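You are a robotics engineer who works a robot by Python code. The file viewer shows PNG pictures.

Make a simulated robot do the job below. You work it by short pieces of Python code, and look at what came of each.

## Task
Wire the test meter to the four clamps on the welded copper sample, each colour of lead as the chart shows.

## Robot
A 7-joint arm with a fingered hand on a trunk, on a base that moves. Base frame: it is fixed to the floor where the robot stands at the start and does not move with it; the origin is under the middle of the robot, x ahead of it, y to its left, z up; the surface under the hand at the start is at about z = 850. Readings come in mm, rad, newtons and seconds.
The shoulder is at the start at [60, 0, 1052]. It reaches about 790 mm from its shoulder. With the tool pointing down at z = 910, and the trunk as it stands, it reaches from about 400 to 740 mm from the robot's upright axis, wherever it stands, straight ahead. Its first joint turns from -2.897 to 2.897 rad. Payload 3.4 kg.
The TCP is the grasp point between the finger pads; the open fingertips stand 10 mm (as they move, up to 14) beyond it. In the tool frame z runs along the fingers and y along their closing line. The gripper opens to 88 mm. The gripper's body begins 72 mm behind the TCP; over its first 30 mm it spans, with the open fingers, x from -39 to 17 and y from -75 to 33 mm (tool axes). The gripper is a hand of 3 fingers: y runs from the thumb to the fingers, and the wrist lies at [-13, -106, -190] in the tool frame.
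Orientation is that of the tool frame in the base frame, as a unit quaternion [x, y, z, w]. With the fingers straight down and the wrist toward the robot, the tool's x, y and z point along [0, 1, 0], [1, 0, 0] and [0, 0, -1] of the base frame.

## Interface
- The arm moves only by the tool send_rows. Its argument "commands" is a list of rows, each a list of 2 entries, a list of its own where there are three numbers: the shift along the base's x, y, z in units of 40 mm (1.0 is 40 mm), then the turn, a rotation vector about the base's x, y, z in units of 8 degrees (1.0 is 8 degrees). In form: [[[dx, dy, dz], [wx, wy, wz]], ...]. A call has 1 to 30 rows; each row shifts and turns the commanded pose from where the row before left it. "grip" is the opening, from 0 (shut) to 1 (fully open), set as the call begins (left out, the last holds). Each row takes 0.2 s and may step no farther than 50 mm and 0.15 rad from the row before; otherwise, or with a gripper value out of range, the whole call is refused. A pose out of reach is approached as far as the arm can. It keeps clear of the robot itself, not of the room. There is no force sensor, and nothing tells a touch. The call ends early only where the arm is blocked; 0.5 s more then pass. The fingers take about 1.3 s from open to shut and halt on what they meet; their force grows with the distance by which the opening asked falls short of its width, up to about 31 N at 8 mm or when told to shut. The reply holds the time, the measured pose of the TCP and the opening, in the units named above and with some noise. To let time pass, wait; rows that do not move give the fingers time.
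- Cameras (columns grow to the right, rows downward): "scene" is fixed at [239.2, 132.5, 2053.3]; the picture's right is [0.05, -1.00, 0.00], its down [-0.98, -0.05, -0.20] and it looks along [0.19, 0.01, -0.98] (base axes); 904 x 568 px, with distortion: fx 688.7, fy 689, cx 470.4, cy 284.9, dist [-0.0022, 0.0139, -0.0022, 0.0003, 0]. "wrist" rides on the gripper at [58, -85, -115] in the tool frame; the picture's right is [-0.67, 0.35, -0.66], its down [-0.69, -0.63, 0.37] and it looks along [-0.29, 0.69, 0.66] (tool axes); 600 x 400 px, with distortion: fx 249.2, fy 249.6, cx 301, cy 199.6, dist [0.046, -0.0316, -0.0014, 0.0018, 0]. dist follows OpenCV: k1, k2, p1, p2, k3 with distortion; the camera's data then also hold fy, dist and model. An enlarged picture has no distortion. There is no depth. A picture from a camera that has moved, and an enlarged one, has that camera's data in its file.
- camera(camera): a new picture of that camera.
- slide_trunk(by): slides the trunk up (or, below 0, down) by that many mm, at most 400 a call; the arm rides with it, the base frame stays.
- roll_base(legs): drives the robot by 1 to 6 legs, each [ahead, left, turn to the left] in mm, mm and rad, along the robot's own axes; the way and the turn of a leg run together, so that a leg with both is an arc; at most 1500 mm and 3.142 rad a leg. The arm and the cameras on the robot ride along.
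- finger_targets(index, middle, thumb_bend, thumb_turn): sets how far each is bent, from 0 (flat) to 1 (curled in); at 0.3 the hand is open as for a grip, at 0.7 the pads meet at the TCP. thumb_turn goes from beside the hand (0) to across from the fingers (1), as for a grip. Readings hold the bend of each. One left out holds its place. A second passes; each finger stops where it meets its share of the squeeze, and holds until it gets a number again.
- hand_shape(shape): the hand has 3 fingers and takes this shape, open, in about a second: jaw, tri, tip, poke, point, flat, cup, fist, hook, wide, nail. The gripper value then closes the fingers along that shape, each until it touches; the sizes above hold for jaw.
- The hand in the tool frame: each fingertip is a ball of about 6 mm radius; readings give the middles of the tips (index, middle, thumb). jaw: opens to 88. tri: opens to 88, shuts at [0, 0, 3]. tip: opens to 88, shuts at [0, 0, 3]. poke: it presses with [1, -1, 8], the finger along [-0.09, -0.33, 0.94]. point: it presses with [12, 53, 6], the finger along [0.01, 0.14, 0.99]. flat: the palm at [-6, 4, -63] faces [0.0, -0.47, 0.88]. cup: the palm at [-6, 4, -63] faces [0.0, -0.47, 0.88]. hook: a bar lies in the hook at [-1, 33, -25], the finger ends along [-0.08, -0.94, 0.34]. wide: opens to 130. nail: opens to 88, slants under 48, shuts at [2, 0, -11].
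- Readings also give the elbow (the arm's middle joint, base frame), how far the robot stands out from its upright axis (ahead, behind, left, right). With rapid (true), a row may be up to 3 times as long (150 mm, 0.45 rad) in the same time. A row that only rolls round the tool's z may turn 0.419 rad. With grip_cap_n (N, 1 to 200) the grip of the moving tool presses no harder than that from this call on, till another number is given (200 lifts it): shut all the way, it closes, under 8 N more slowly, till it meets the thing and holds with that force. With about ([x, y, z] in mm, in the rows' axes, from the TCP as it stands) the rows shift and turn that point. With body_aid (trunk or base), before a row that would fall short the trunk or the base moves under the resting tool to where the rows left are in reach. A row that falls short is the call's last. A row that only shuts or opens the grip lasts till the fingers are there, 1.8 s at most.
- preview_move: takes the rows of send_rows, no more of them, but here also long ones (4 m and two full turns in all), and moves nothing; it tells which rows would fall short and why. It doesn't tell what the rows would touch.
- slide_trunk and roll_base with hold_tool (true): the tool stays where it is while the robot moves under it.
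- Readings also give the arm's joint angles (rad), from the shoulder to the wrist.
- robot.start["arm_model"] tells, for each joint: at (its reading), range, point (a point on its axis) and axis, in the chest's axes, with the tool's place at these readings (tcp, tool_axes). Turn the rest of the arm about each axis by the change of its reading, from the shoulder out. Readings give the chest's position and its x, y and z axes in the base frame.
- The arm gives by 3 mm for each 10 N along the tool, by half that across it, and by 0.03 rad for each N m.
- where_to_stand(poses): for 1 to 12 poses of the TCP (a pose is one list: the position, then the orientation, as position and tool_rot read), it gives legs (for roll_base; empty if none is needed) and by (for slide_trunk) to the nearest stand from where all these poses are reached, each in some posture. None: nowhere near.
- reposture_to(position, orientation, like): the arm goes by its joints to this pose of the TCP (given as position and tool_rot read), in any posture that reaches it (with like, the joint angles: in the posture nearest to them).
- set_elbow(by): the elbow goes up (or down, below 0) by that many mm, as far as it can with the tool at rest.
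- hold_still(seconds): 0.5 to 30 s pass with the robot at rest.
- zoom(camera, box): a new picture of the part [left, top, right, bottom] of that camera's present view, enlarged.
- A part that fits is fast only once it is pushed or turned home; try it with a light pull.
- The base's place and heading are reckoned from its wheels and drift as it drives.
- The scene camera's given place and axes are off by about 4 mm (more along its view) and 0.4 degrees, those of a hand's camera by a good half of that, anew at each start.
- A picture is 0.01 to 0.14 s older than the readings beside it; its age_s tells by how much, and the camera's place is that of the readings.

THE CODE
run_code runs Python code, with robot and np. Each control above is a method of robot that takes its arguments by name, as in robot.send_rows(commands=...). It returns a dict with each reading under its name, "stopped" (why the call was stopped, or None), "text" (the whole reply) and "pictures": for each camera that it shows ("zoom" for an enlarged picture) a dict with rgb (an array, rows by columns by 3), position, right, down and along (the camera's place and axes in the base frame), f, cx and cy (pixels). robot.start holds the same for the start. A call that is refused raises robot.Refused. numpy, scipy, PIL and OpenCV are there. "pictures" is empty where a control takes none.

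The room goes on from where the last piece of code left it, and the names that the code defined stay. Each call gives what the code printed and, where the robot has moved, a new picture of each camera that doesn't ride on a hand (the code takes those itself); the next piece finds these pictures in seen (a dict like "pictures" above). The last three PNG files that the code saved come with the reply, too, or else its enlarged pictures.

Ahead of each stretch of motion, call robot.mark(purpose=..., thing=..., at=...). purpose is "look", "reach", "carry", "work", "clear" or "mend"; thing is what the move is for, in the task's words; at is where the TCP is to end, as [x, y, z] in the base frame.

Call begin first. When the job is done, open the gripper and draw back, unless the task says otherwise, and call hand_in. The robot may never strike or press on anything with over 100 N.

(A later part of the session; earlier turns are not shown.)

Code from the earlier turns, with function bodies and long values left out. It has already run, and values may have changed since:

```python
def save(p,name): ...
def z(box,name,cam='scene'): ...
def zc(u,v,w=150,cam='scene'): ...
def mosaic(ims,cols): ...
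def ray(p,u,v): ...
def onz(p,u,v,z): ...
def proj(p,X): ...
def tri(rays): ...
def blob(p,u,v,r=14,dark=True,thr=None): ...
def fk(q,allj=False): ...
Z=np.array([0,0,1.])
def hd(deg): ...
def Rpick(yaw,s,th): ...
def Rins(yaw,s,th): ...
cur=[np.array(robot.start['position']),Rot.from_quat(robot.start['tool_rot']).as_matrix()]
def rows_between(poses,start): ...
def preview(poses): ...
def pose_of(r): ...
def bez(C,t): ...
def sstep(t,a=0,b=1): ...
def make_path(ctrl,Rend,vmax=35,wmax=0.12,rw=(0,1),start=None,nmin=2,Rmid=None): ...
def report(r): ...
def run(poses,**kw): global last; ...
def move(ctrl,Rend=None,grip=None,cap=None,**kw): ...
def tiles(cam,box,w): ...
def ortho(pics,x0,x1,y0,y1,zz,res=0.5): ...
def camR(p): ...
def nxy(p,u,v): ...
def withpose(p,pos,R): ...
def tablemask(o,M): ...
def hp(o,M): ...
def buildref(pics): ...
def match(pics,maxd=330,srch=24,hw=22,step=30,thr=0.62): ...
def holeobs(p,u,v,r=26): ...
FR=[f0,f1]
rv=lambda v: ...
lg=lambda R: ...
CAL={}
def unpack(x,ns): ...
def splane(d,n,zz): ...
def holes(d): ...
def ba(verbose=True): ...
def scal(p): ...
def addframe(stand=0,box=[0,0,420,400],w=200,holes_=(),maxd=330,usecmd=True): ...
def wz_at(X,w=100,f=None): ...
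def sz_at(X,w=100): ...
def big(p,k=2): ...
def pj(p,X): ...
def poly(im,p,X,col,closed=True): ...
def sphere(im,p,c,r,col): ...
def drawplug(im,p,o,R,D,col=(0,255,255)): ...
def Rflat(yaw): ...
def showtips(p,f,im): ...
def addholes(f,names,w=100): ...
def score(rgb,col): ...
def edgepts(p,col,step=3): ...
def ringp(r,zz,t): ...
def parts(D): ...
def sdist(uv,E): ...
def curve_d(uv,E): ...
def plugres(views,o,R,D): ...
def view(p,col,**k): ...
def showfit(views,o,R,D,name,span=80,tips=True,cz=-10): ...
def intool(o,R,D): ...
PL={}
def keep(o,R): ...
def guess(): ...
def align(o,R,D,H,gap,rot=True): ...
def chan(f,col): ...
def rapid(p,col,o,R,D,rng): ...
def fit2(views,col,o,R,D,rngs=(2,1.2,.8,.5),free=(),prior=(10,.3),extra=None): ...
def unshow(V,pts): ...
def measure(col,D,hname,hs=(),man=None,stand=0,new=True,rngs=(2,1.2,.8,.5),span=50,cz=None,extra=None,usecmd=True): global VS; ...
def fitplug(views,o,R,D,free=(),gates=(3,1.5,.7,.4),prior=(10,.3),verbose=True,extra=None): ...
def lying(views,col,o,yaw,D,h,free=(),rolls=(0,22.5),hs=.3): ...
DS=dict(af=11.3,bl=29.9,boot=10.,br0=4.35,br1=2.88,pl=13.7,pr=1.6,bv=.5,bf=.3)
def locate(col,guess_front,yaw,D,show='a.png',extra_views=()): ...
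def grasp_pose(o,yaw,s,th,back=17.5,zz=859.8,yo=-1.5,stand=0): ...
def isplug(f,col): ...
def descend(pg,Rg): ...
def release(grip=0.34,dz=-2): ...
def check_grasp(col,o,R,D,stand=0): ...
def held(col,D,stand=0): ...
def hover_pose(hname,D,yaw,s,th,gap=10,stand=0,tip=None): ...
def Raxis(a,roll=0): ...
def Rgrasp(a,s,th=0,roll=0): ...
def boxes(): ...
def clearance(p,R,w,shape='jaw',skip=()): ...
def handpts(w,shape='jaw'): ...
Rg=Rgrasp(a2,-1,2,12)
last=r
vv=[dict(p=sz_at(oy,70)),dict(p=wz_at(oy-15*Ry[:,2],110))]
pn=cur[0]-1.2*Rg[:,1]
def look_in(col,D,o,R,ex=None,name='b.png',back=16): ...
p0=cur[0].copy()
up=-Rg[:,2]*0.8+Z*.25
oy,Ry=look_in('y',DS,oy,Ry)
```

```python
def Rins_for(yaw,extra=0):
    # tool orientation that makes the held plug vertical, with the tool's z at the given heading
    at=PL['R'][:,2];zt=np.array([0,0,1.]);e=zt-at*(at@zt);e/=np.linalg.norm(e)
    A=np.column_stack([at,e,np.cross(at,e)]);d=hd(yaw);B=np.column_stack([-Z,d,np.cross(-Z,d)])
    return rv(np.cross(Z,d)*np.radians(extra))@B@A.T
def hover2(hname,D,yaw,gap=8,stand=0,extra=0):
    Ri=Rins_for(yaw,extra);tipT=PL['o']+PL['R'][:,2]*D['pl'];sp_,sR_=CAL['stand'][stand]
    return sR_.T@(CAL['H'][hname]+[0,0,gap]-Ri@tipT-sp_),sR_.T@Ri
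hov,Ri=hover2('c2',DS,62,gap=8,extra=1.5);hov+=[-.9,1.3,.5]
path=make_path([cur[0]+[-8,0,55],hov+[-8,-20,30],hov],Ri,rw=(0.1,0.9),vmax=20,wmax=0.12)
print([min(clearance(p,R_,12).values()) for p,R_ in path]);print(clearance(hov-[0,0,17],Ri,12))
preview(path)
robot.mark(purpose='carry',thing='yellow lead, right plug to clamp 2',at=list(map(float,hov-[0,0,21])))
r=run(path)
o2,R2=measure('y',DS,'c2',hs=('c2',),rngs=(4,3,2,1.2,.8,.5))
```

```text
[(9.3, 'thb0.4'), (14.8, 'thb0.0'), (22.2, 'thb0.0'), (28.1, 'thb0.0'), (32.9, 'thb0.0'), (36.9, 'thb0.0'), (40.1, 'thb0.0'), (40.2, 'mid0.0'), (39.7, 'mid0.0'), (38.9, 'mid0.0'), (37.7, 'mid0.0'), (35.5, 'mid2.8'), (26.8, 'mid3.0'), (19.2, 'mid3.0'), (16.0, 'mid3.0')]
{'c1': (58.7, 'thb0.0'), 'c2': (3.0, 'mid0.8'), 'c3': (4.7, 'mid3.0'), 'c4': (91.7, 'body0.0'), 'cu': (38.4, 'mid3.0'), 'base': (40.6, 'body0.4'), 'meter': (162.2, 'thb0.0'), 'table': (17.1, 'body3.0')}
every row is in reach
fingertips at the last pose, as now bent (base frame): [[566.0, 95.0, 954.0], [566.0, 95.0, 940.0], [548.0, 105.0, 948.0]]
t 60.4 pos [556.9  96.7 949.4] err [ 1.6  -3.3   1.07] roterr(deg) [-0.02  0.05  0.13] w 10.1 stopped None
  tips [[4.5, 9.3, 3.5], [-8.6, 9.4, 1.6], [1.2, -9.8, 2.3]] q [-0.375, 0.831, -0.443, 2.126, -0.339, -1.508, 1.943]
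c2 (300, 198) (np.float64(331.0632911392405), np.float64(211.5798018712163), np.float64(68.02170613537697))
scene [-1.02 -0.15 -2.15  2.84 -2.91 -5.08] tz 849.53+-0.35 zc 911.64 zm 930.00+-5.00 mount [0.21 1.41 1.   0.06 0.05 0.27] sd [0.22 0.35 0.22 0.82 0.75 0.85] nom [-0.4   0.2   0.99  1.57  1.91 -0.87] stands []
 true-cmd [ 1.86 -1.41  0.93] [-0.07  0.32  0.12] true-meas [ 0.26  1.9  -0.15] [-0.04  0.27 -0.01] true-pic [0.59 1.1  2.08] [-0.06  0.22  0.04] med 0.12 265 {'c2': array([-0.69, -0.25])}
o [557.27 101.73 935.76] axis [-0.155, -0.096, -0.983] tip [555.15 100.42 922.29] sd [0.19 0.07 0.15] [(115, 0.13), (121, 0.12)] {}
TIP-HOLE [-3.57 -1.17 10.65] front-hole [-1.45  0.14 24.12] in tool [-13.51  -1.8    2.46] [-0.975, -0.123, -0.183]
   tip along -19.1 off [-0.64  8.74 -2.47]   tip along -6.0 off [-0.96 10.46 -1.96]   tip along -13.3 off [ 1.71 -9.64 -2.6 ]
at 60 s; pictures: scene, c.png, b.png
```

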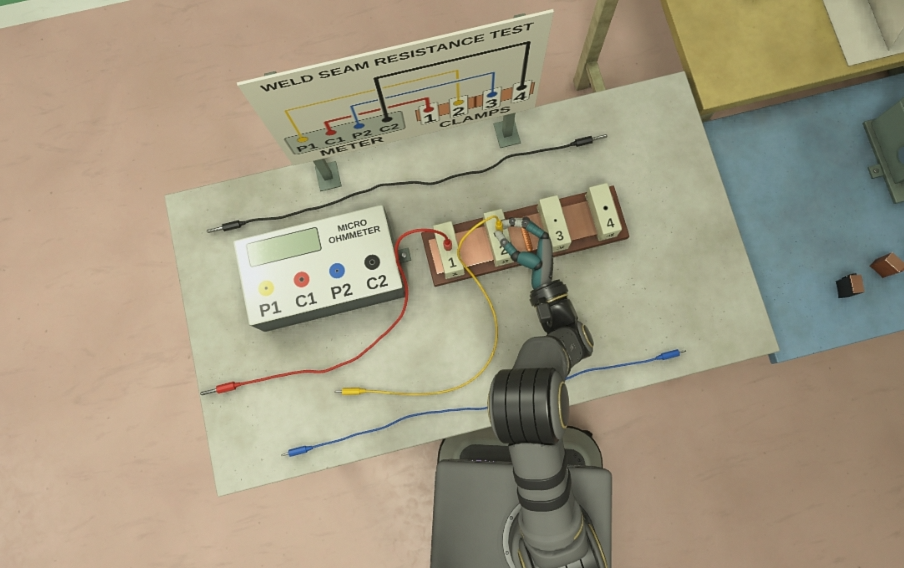

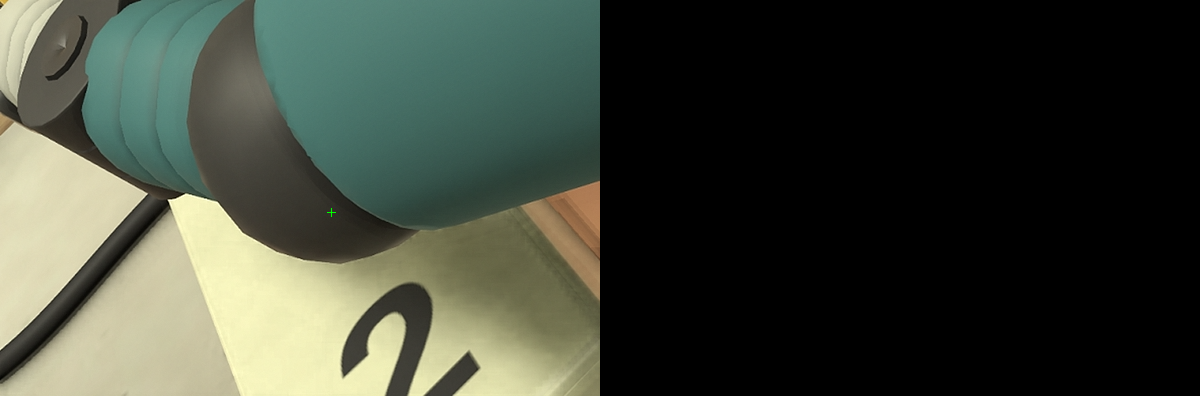

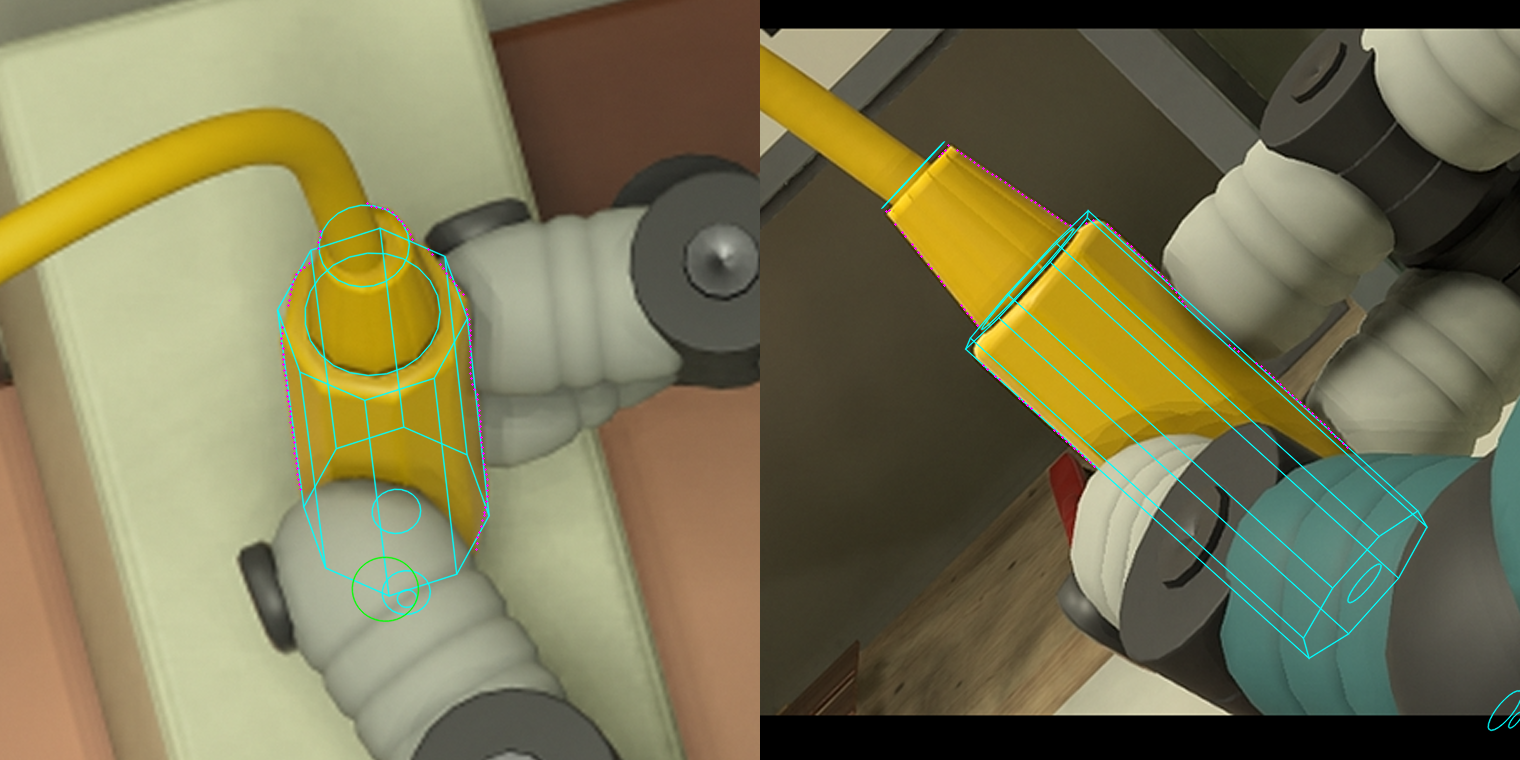

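```python
FR[-1]['H']={};ba(1)
def refresh():
    VS[1]['p']=withpose(VS[1]['p'],*FR[-1]['cam']);VS[0]['p']=scal(VS[0]['p'])
refresh()
def bestroll(col,D,rolls=(0,15,30)):
    o,R=guess();best=None
    for rl in rolls:
        oo,RR,_=fit2(VS,col,o,R@rv([0,0,np.radians(rl)]),D,rngs=(1.5,.8,.5))
        e=np.concatenate([e for e,w in plugres(VS,oo,RR,D)]);sc=np.minimum(e**2,.09).mean()
        if best is None or sc<best[0]: best=(sc,oo,RR)
    keep(*best[1:])
bestroll('y',DS)
o2,R2=measure('y',DS,'c2',new=False,rngs=(.8,.5))
oo,RR,DD=fit2(VS,'y',o2,R2,DS,rngs=(.6,.5),free=('af','boot','br0','br1','bv'))
```

```text
scene [-0.93  0.41 -2.71  2.28 -2.96 -5.02] tz 849.76+-0.35 zc 912.09 zm 930.00+-5.00 mount [0.2  1.48 0.82 0.19 0.17 0.05] sd [0.22 0.35 0.22 0.82 0.75 0.85] nom [-0.41  0.2   0.98  1.59  1.92 -0.88] stands []
 true-cmd [ 1.36 -1.89  0.18] [0.02 0.07 0.19] true-meas [-0.24  1.41 -0.89] [0.04 0.02 0.06] true-pic [0.08 0.62 1.33] [ 0.03 -0.04  0.1 ] med 0.08 265 {}
o [558.14 101.76 934.75] axis [-0.14, -0.09, -0.986] tip [556.22 100.53 921.24] sd [0.19 0.08 0.13] [(113, 0.16), (117, 0.12)] {}
o [557.39 101.61 934.5 ] axis [-0.162, -0.096, -0.982] tip [555.17 100.3  921.04] sd [0.2  0.06 0.1 ] [(123, 0.07), (110, 0.1)] {}
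o [557.42 101.63 934.71] axis [-0.16, -0.095, -0.983] tip [555.23 100.33 921.25] sd [0.2  0.07 0.14] [(122, 0.08), (116, 0.08)] {}
o [557.39 101.61 934.53] axis [-0.162, -0.096, -0.982] tip [555.18 100.3  921.07] sd [0.2  0.06 0.12] [(125, 0.08), (109, 0.09)] {}
TIP-HOLE [-3.42 -1.26  8.98] front-hole [-1.2   0.05 22.44] in tool [-14.03  -1.48   3.02] [-0.973, -0.133, -0.19]
   tip along -19.6 off [-0.49  8.18 -3.22]   tip along -6.5 off [-0.85 10.02 -2.64]   tip along -13.6 off [  2.02 -10.13  -3.29]
o [557.46 101.61 933.95] axis [-0.159, -0.095, -0.983] tip [555.29 100.31 920.48] sd [0.23 0.07 0.58] [(125, 0.07), (104, 0.06)] {'af': 11.32, 'boot': 10.4, 'br0': 4.59, 'br1': 2.94, 'bv': 0.2}
at 60 s; pictures: b.png
```

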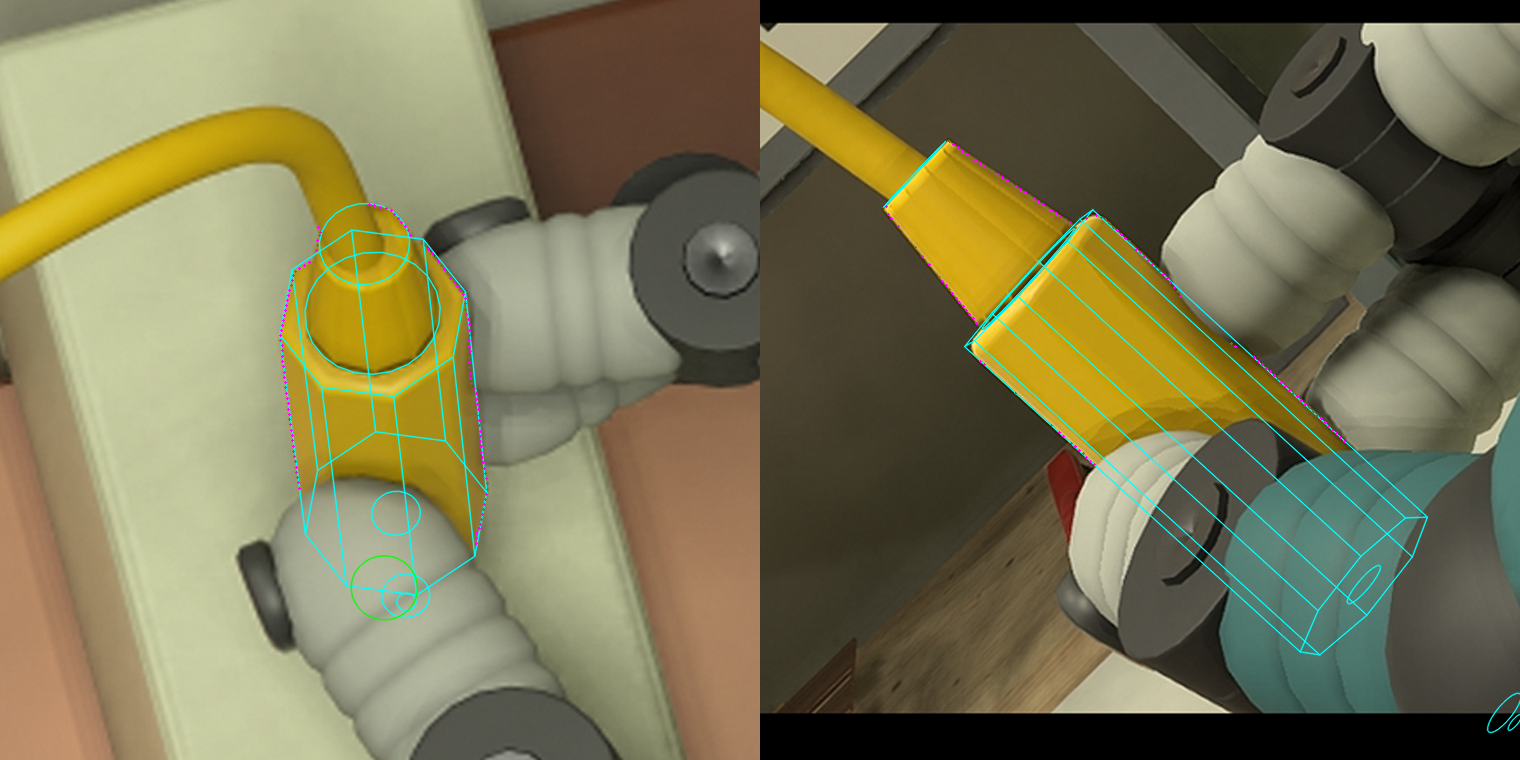

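```python
def align(o,R,D,H,gap,frac=1.0):
    sp_,sR_=CAL['stand'][FR[-1]['stand']]
    a=R[:,2];tip=o+a*D['pl'];ax=np.cross(a,-Z);ang=np.arcsin(np.linalg.norm(ax));dR=rv(ax/np.linalg.norm(ax)*ang*frac)
    pt=sR_@FR[-1]['T'][0]+sp_;a2=dR@a
    pn=H-a2*gap+dR@(pt-tip)
    print('tip-hole',tip-H,'lean %.1f'%np.degrees(ang),'shift',pn-pt)
    return cur[0]+sR_.T@(pn-pt),sR_.T@dR@sR_@cur[1]
pn,Rn=align(o2,R2,DS,CAL['H']['c2'],2.2,frac=.27)
print(clearance(pn-[0,0,6],Rn,12))
r=move([pn+[0,0,3],pn],Rn,vmax=6,nmin=3)
o2,R2=measure('y',DS,'c2',rngs=(2,1.2,.8,.5))
```

```text
tip-hole [-3.42 -1.26  8.98] lean 10.8 shift [ 2.47  0.7  -6.83]
{'c1': (60.0, 'thb0.0'), 'c2': (7.3, 'mid1.0'), 'c3': (5.6, 'mid3.0'), 'c4': (91.9, 'body0.0'), 'cu': (39.6, 'body0.2'), 'base': (40.1, 'body0.6'), 'meter': (162.3, 'thb0.0'), 'table': (10.3, 'body3.0')}
t 61.4 pos [559.5  98.5 942. ] err [ 1.73 -2.2   0.5 ] roterr(deg) [-0.06  0.13  0.19] w 10.0 stopped None
  tips [[4.5, 9.3, 3.5], [-8.6, 9.4, 1.6], [-0.2, -9.4, 1.6]] q [-0.353, 0.894, -0.41, 2.08, -0.302, -1.571, 1.932]
scene [-0.95  0.42 -2.63  2.3  -2.94 -4.98] tz 849.62+-0.33 zc 911.96 zm 930.00+-5.00 mount [0.18 1.51 0.92 0.24 0.2  0.12] sd [0.22 0.35 0.21 0.81 0.73 0.82] nom [-0.43  0.22  0.97  1.63  1.9  -0.72] stands []
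 true-cmd [ 1.65 -1.19  0.65] [0.05 0.13 0.2 ] true-meas [-0.08  1.02  0.14] [0.1  0.   0.01] true-pic [0.59 0.48 1.82] [-0.02 -0.13 -0.07] med 0.06 87 {}
o [561.13 103.57 928.03] axis [-0.107, -0.07, -0.992] tip [559.67 102.62 914.44] sd [0.18 0.06 0.06] [(120, 0.07), (136, 0.1)] {}
TIP-HOLE [1.05 1.02 2.48] front-hole [ 2.51  1.97 16.07] in tool [-14.35  -1.24   3.34] [-0.975, -0.122, -0.184]
   tip along -19.7 off [-0.36  8.14 -3.46]   tip along -6.6 off [-0.67  9.84 -2.95]   tip along -12.5 off [ 1.97 -9.68 -4.03]
at 62 s; pictures: scene, b.png
```

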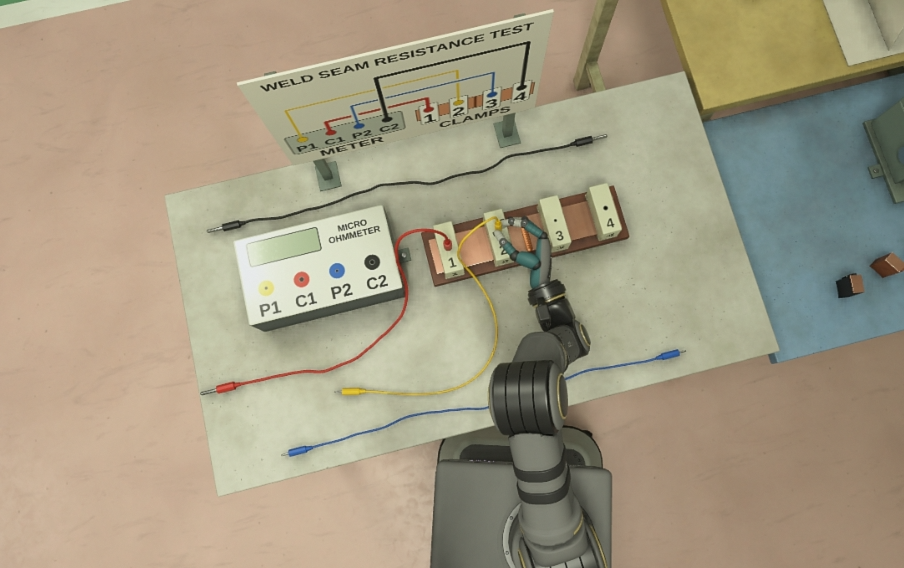

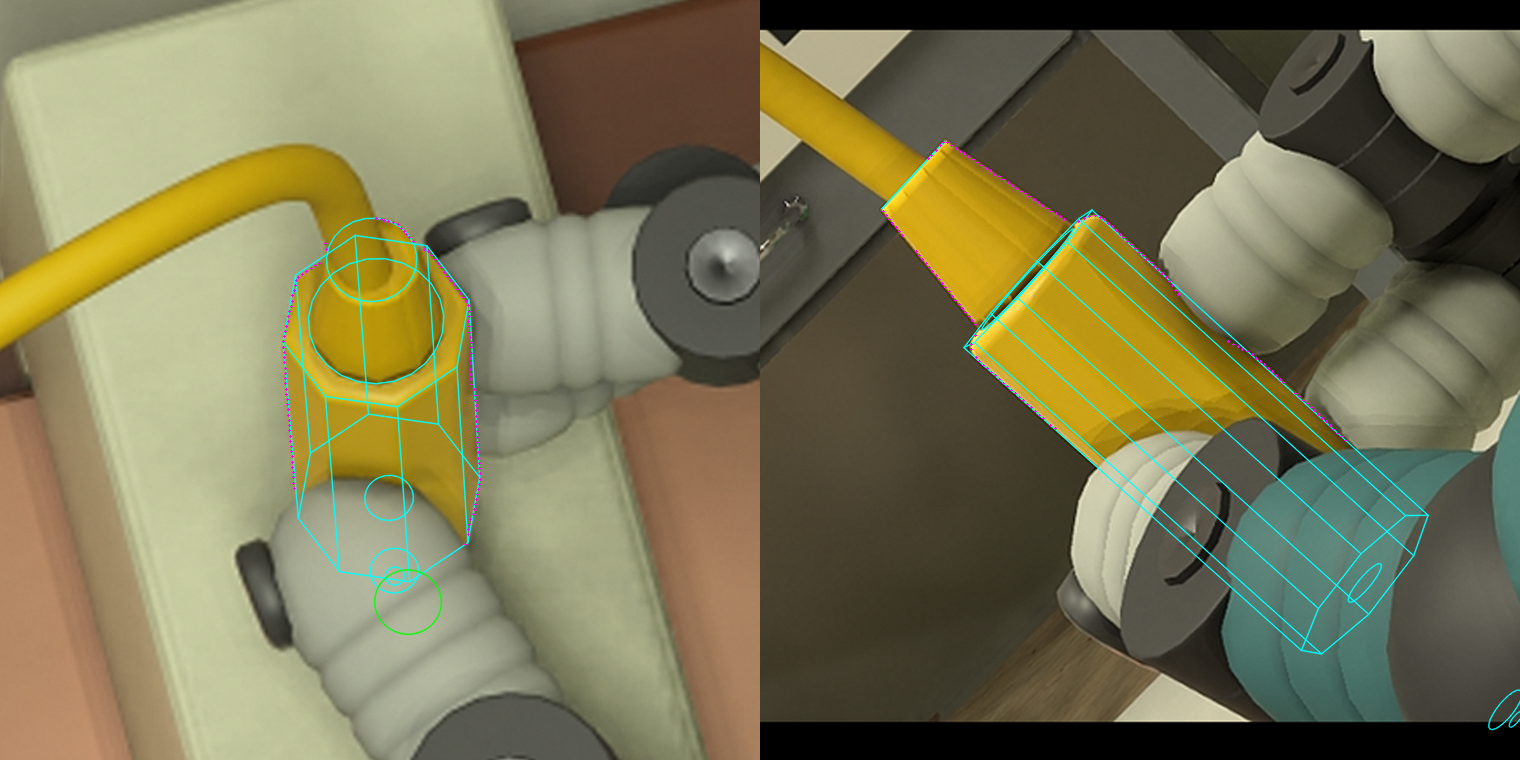

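```python
pn,Rn=align(o2,R2,DS,CAL['H']['c2'],1.2,frac=0)
a=R2[:,2]
robot.mark(purpose='work',thing='yellow plug into clamp 2',at=list(map(float,pn-[0,0,15])))
r=run([(pn,Rn),(pn,Rn),(pn+1.5*a,Rn),(pn+3.7*a,Rn),(pn+5.7*a,Rn)])
o2,R2=measure('y',DS,'c2',rngs=(3,2,1.2,.8,.5),usecmd=False)
```

```text
tip-hole [1.05 1.02 2.48] lean 7.3 shift [-0.92 -0.93 -1.29]
t 63.1 pos [557.2  96.4 934.4] err [ 0.96 -2.97 -0.15] roterr(deg) [ 0.07 -0.08  0.23] w 9.7 stopped None
  tips [[4.5, 9.3, 3.5], [-8.6, 9.4, 1.6], [-0.2, -9.3, 2.2]] q [-0.342, 0.92, -0.403, 2.073, -0.298, -1.59, 1.927]
scene [-0.9   0.38 -2.43  2.39 -2.87 -5.07] tz 849.50+-0.32 zc 911.86 zm 930.00+-5.00 mount [0.19 1.5  1.01 0.18 0.16 0.28] sd [0.21 0.34 0.21 0.8  0.72 0.8 ] nom [-0.46  0.22  0.99  1.55  1.81 -0.63] stands []
 true-cmd [ 1.17 -2.21  0.34] [0.08 0.05 0.2 ] true-meas [0.21 0.76 0.49] [ 0.02  0.13 -0.04] true-pic [-0.15  0.08  1.54] [ 0.05 -0.02  0.11] med 0.08 107 {}
o [560.13 102.07 921.35] axis [-0.071, -0.029, -0.997] tip [559.16 101.68 907.69] sd [0.19 0.06 0.07] [(104, 0.1), (142, 0.12)] {}
TIP-HOLE [ 0.49  0.05 -4.17] front-hole [1.46 0.44 9.49] in tool [-13.9   -0.73   4.58] [-0.985, -0.11, -0.133]
   tip along -19.1 off [-0.4   7.92 -3.62]   tip along -5.9 off [-0.55  9.48 -3.77]   tip along -12.2 off [ 1.65 -9.92 -4.01]
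at 63 s; pictures: scene, b.png
```

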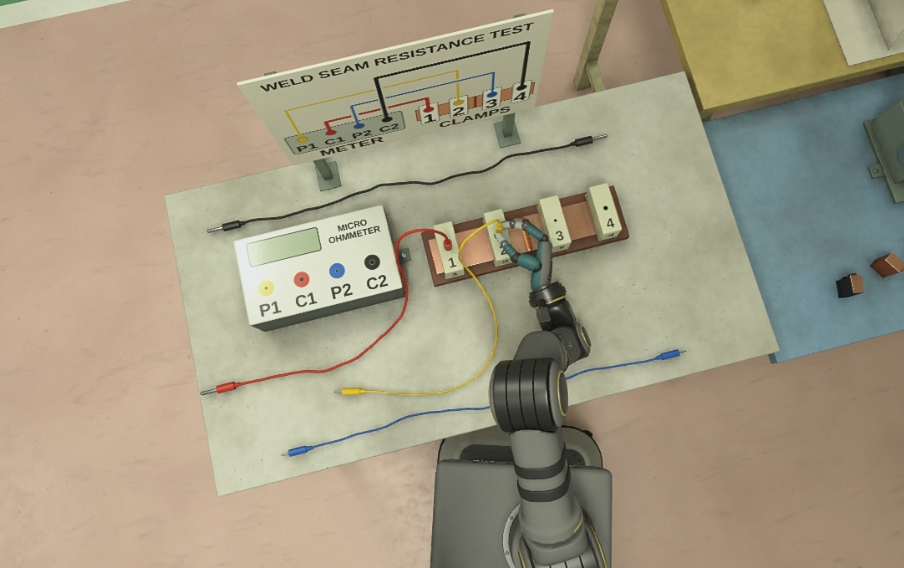

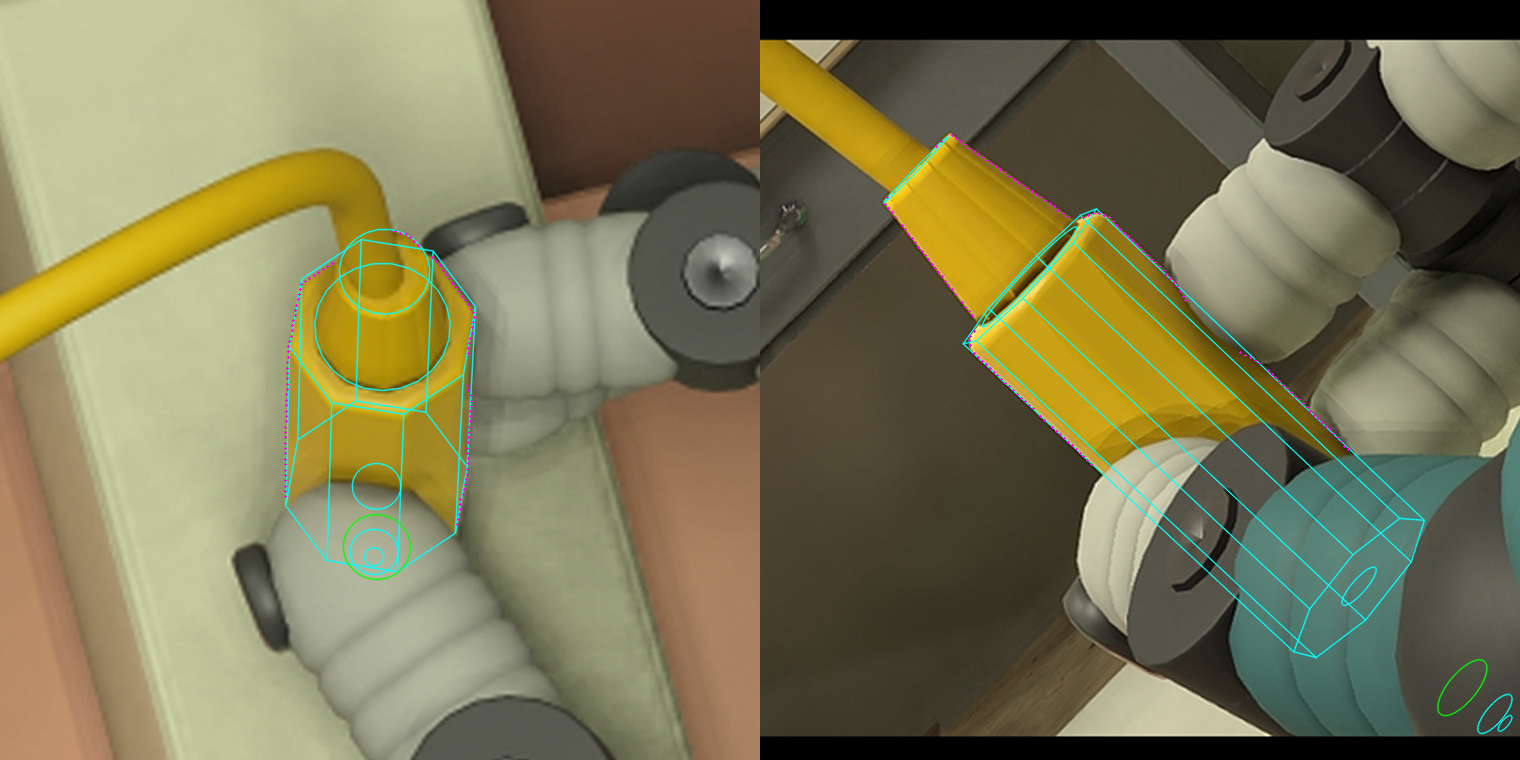

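```python
def rot_about(p,R,c,dR): return c+dR@(p-c),dR@R
p0,R0_=cur[0].copy(),cur[1].copy();c=p0+R0_@[0,0,3]
yt=R0_[:,1].copy();yt[2]=0;yt/=np.linalg.norm(yt)
ax=np.cross(Z,R0_[:,2]);ax/=np.linalg.norm(ax)   # positive turn dips the fingers, raises the wrist
path=[]
for t in (.15,.4,.7,.9,1):
    p,R_=rot_about(p0,R0_,c,rv(ax*np.radians(3.5*t)));path.append((p+t*np.array([-1.6,-.3,-5.]),R_))
print(clearance(*path[-1],10))
r=run(path)
o2,R2=measure('y',DS,'c2',rngs=(3,2,1.2,.8,.5),usecmd=False)
```

```text
{'c1': (59.6, 'thb0.0'), 'c2': (1.9, 'mid0.8'), 'c3': (3.8, 'mid3.0'), 'c4': (90.9, 'body0.0'), 'cu': (38.8, 'mid3.0'), 'base': (40.6, 'body0.4'), 'meter': (163.6, 'thb0.0'), 'table': (16.0, 'body3.0')}
t 64.5 pos [555.9  97.3 930.7] err [ 1.27 -1.77  0.96] roterr(deg) [-0.01 -0.21  0.26] w 8.3 stopped None
  tips [[4.5, 9.3, 3.5], [-8.4, 9.5, 2.6], [-0.2, -9.3, 2.2]] q [-0.36, 0.897, -0.428, 2.096, -0.321, -1.55, 1.902]
scene [-0.77  0.38 -2.43  2.41 -2.77 -5.09] tz 849.48+-0.32 zc 911.83 zm 930.00+-5.00 mount [0.2  1.5  1.03 0.16 0.18 0.34] sd [0.21 0.34 0.2  0.79 0.71 0.79] nom [-0.46  0.2   0.96  1.52  1.78 -0.58] stands []
 true-cmd [ 0.97 -2.1   1.34] [ 0.08 -0.21  0.25] true-meas [-0.29 -0.33  0.38] [ 0.09 -0.   -0.01] true-pic [1.16 0.46 0.75] [ 0.06 -0.04  0.05] med 0.08 127 {}
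o [559.   102.12 918.04] axis [-0.026, -0.034, -0.999] tip [558.64 101.65 904.35] sd [0.19 0.06 0.09] [(102, 0.07), (116, 0.09)] {}
TIP-HOLE [-0.04  0.01 -7.49] front-hole [0.31 0.48 6.2 ] in tool [-13.15  -0.25   5.93] [-0.996, -0.073, -0.058]
   tip along -18.1 off [-0.4   8.24 -3.48]   tip along -5.2 off [-0.47  9.37 -3.64]   tip along -12.0 off [ 0.98 -9.92 -4.43]
at 65 s; pictures: scene, b.png
```

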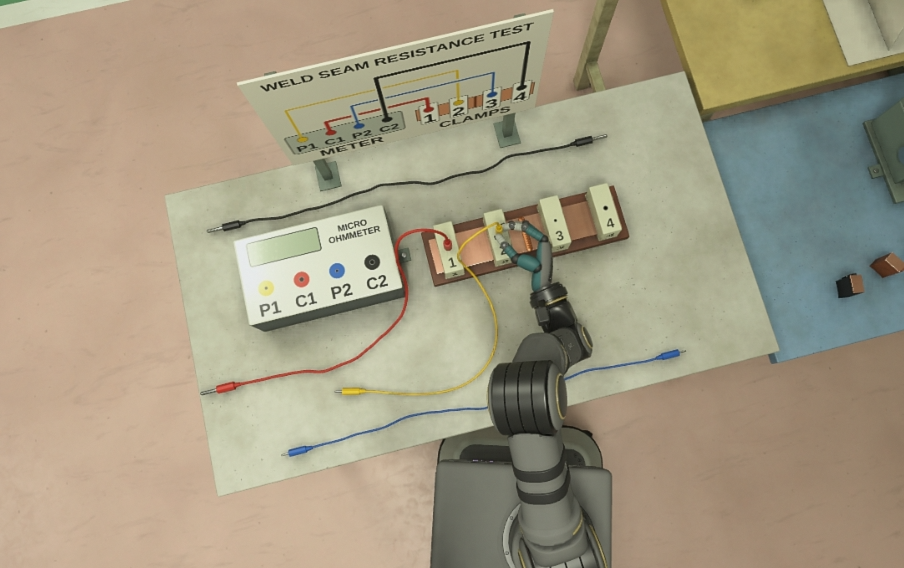

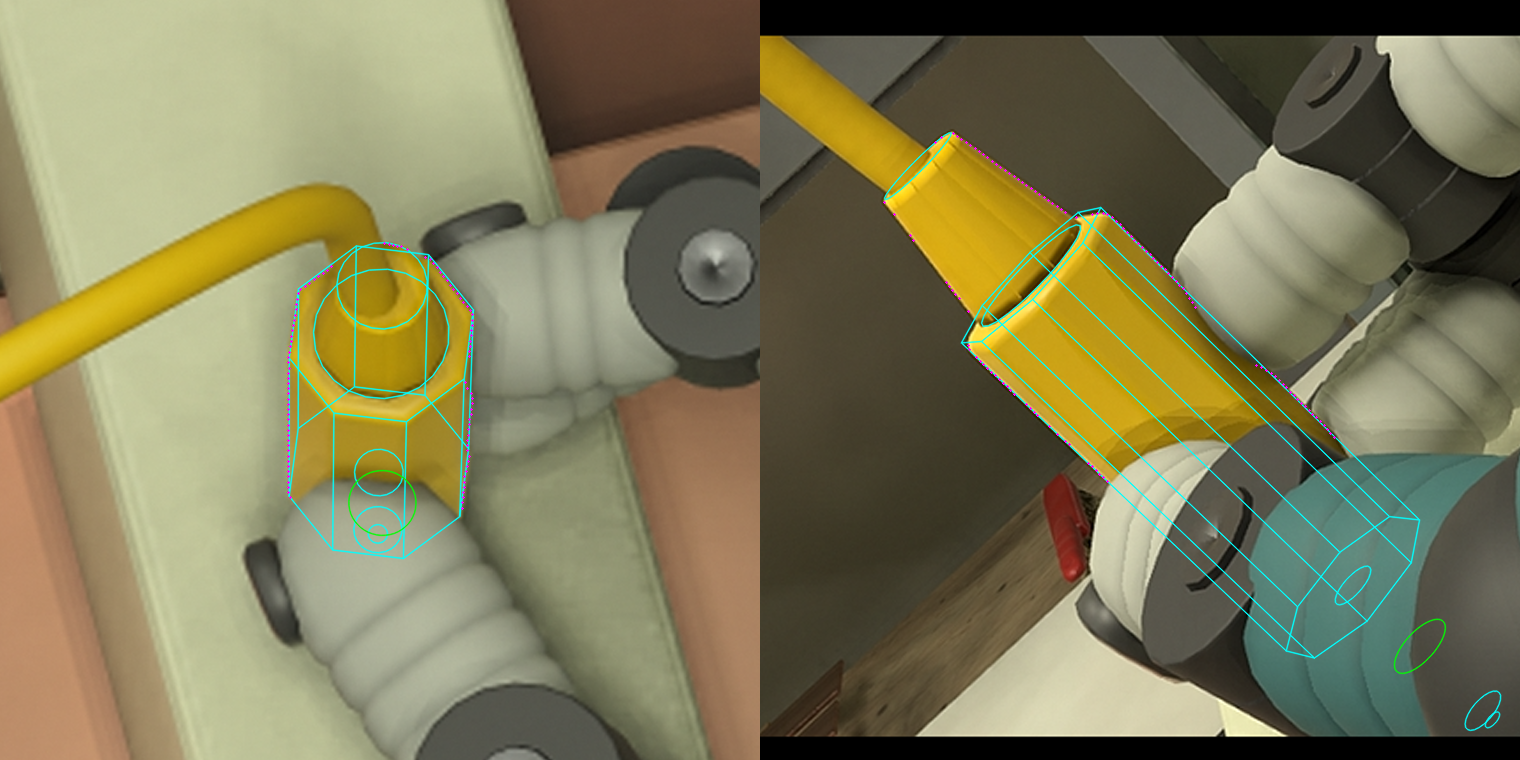

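```python
Rn=Rins(62,-1,6)
pn=o2-18.5*R2[:,2]-Rn@np.array([0,-1,0.5])-np.array([1.2,-1.8,0.3])
print(pn-cur[0],clearance(pn-[0,0,7],Rn,12))
p0,R0_=cur[0].copy(),cur[1].copy()
path=[(p0+[0,0,.5],R0_),(p0+[0,0,1],R0_)]+make_path([pn],Rn,vmax=5,start=(p0+[0,0,1],R0_),nmin=3)
r=run(path,grip=0.25)
r=run([(pn,Rn)]*4,grip=0,grip_cap_n=22)
PL['o']=np.array([-18.5,-1,2.4]);PL['R']=Rn.T@R2
o2,R2=measure('y',DS,'c2',rngs=(3,2,1.2,.8,.5),usecmd=False)
```

```text
[4.29 4.58 6.53] {'c1': (55.9, 'thb0.0'), 'c2': (0.8, 'mid1.0'), 'c3': (9.0, 'mid3.0'), 'c4': (95.3, 'body0.0'), 'cu': (43.1, 'mid2.0'), 'base': (48.9, 'body0.4'), 'meter': (159.8, 'thb0.0'), 'table': (44.6, 'body3.0')}
t 67.0 pos [559.7 102.3 935.4] err [ 0.78 -1.35 -0.87] roterr(deg) [-0.19  0.04  0.25] w 21.0 stopped None
  tips [[5.5, 17.4, 3.1], [-9.4, 16.5, 3.8], [0.3, -17.9, 3.5]] q [-0.414, 0.773, -0.476, 2.147, -0.394, -1.347, 1.915]
t 68.4 pos [559.3 101.9 935.5] err [ 0.38 -1.75 -0.77] roterr(deg) [-0.19  0.04  0.25] w 6.0 stopped None
  tips [[7.8, 6.1, 2.0], [-9.7, 8.0, 2.9], [0.7, -8.6, 2.1]] q [-0.415, 0.773, -0.476, 2.147, -0.394, -1.346, 1.915]
scene [-0.75  0.25 -2.35  2.51 -2.73 -5.09] tz 849.40+-0.31 zc 911.76 zm 930.00+-5.00 mount [0.17 1.49 1.09 0.18 0.15 0.38] sd [0.21 0.34 0.2  0.78 0.7  0.77] nom [-0.48  0.18  0.95  1.56  1.71 -0.49] stands []
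 true-cmd [ 0.35 -0.44 -0.81] [-0.22  0.08  0.28] true-meas [-0.03  1.3  -0.04] [-0.03  0.04  0.03] true-pic [1.03 0.71 1.15] [-0.   -0.08 -0.01] med 0.08 304 {}
o [556.98 111.03 918.89] axis [-0.045, 0.31, -0.95] tip [556.37 115.28 905.88] sd [0.64 0.49 0.24] [(25, 0.2), (22, 0.13)] {}
TIP-HOLE [-2.33 13.65 -5.88] front-hole [-1.72  9.41  7.13] in tool [-15.84  -5.68   7.63] [-0.916, -0.184, 0.355]
   tip along -25.8 off [-0.04  7.02  3.55]   tip along -9.8 off [-2.87 11.87 -1.24]   tip along -16.6 off [ 1.34 -5.97  0.36]
at 68 s; pictures: scene, b.png
```

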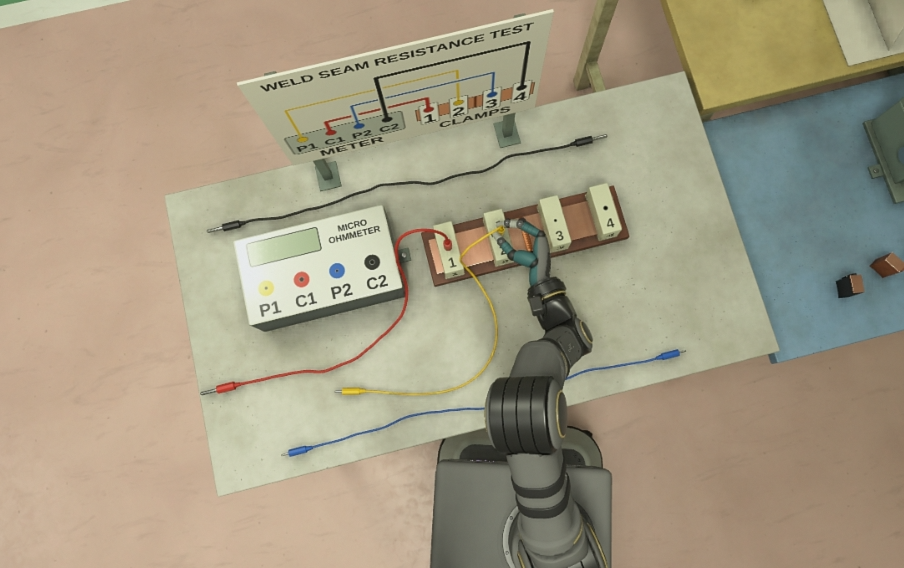

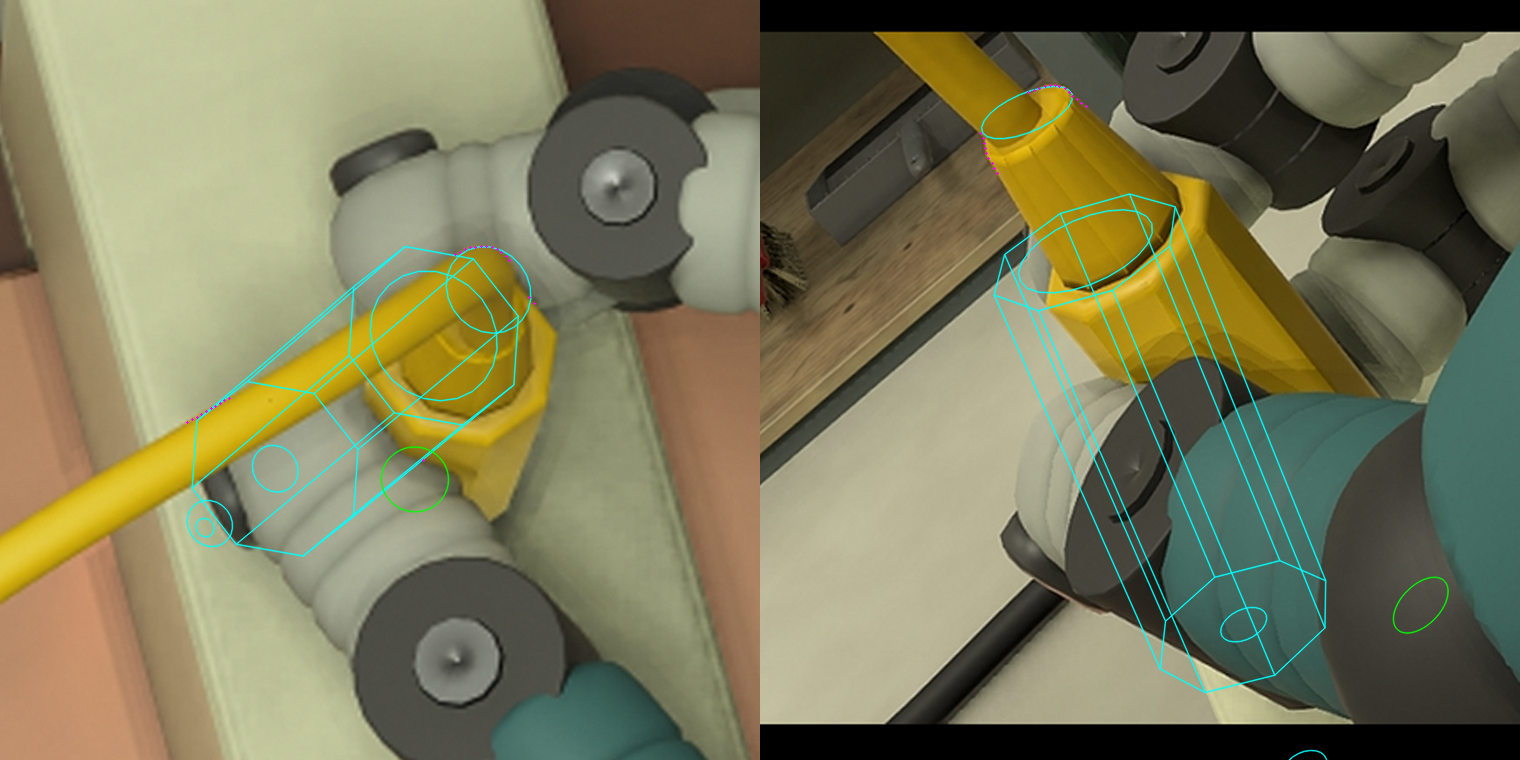

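```python
man=[dict(top=[(440,335),(475,363),(513,340)],base=[(403,375),(470,415),(530,360)],body=[(556,337),(543,410),(505,512),(535,305)]),
     dict(top=[(987,158),(1072,98),(1040,147)],base=[(1065,285),(1182,205),(1135,272)],body=[(1047,305),(1110,378),(1203,180),(1378,392)])]
for V,m in zip(VS,man): V['man']={k:unshow(V,v) for k,v in m.items()};V['E']=V['E0']=np.zeros((0,2))
o,R,_=fitplug(VS,CAL['H']['c2']+[0,0,6],R2@np.eye(3) if False else Raxis([0,.1,-1]),DS,gates=(3,3),prior=(10,1))
keep(o,R);bestroll('y',DS)
o2,R2=measure('y',DS,'c2',new=False,rngs=(.8,.5))
```

```text
o [558.76 100.77 916.58] axis [0.036, 0.044, -0.998] tip [559.25 101.36 902.9 ] sd [0.12 0.09 0.04] [(3, 0.31), (3, 0.22), (4, 0.2), (3, 0.41), (3, 0.2), (4, 0.27)] {}
o [558.92 100.77 916.54] axis [0.039, 0.044, -0.998] tip [559.45 101.37 902.87] sd [0.09 0.06 0.04] [(63, 0.16), (3, 0.33), (3, 0.22), (4, 0.22), (95, 0.17), (3, 0.38), (3, 0.21), (4, 0.27)] {}
o [558.96 100.75 916.58] axis [0.041, 0.044, -0.998] tip [559.52 101.35 902.9 ] sd [0.09 0.06 0.04] [(60, 0.16), (3, 0.31), (3, 0.24), (4, 0.22), (98, 0.18), (3, 0.39), (3, 0.21), (4, 0.28)] {}
o [558.92 100.77 916.54] axis [0.039, 0.044, -0.998] tip [559.45 101.37 902.86] sd [0.09 0.06 0.04] [(63, 0.16), (3, 0.33), (3, 0.22), (4, 0.22), (95, 0.17), (3, 0.38), (3, 0.21), (4, 0.27)] {}
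o [558.92 100.78 916.54] axis [0.039, 0.044, -0.998] tip [559.45 101.37 902.86] sd [0.09 0.06 0.04] [(61, 0.15), (3, 0.33), (3, 0.22), (4, 0.22), (95, 0.17), (3, 0.38), (3, 0.21), (4, 0.27)] {}
TIP-HOLE [ 0.76 -0.25 -8.9 ] front-hole [ 0.23 -0.85  4.78] in tool [-19.06   0.81  -0.24] [-0.986, 0.013, 0.165]
   tip along -26.1 off [1.17 5.64 6.53]   tip along -8.6 off [0.86 7.31 4.56]   tip along -19.2 off [ 0.8  -9.15  5.51]
at 68 s; pictures: b.png
```

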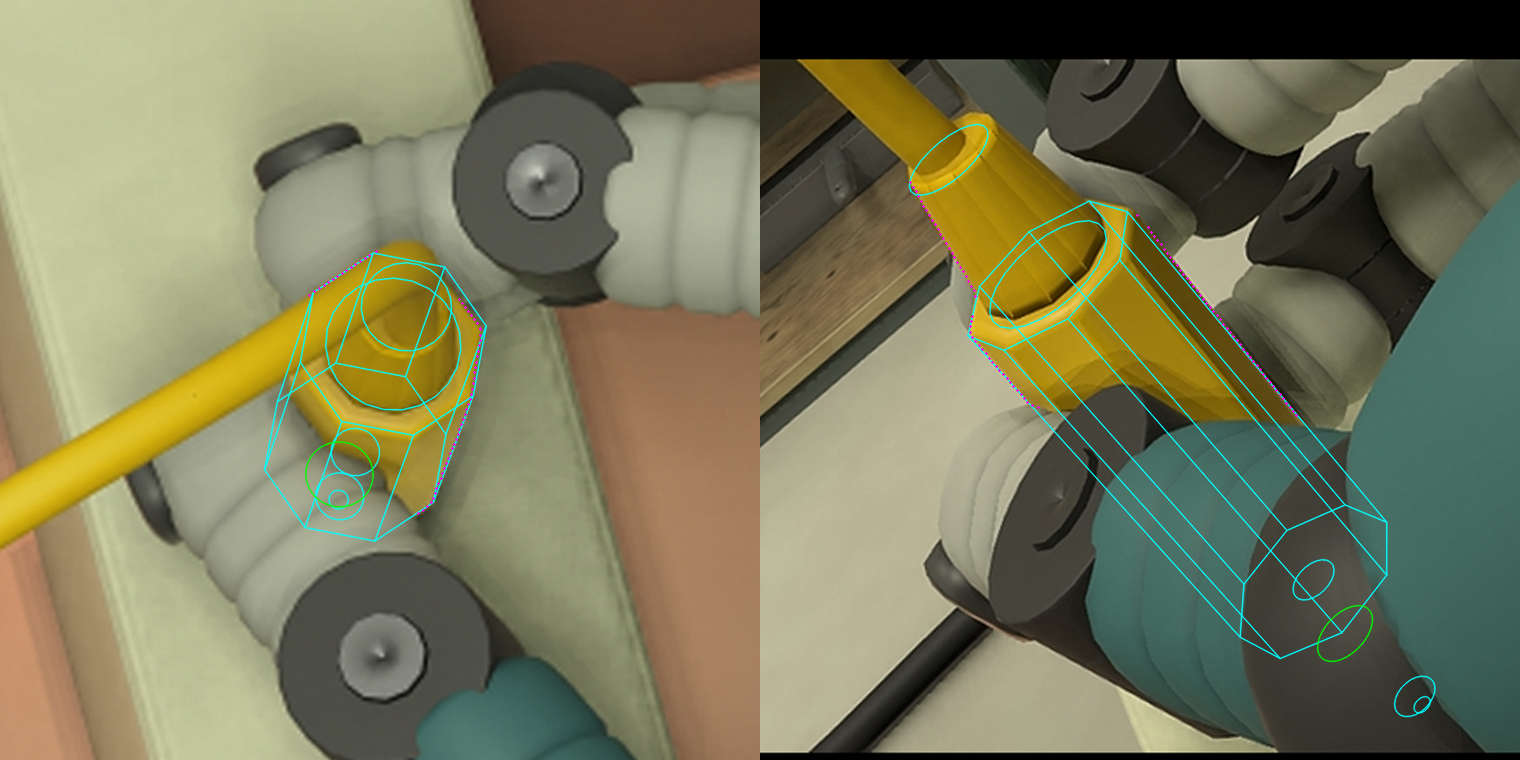

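```python
for V in VS: V['man']={}
p0=cur[0].copy();d=np.array([0.3,1.2,-8.0])
r=run([(p0+t*d,cur[1]) for t in (.15,.45,.75,.95,1)])
o2,R2=measure('y',DS,'c2',rngs=(3,2,1.2,.8,.5),usecmd=False)
```

```text
t 70.0 pos [559.6 106.2 932.8] err [0.38 1.35 4.53] roterr(deg) [-0.3  -0.4   0.27] w 5.9 stopped None
  tips [[3.5, 5.0, 1.9], [-9.6, 7.0, 2.1], [1.9, -5.9, 0.7]] q [-0.412, 0.794, -0.464, 2.133, -0.38, -1.358, 1.906]
scene [-0.62  0.16 -2.43  2.58 -2.65 -5.09] tz 849.41+-0.31 zc 911.77 zm 930.00+-5.00 mount [0.17 1.52 1.09 0.2  0.18 0.43] sd [0.2  0.34 0.2  0.78 0.69 0.76] nom [-0.54  0.19  0.94  1.54  1.7  -0.39] stands []
 true-cmd [0.87 0.79 3.88] [-0.18 -0.43  0.31] true-meas [ 0.49 -0.56 -0.65] [ 0.12 -0.03  0.04] true-pic [0.55 0.22 2.11] [-0.04 -0.05  0.06] med 0.07 180 {}
o [558.62 100.7  916.13] axis [-0.083, 0.037, -0.996] tip [557.48 101.21 902.48] sd [0.17 0.08 0.08] [(42, 0.16), (143, 0.13)] {}
TIP-HOLE [-1.21 -0.41 -9.28] front-hole [-0.07 -0.92  4.36] in tool [-16.46   0.87  -3.37] [-0.99, -0.099, 0.098]
   tip along -19.7 off [0.49 2.18 7.19]   tip along -6.9 off [0.06 5.45 6.14]   tip along -17.1 off [ 1.41 -8.46  5.74]
at 70 s; pictures: scene, b.png
```

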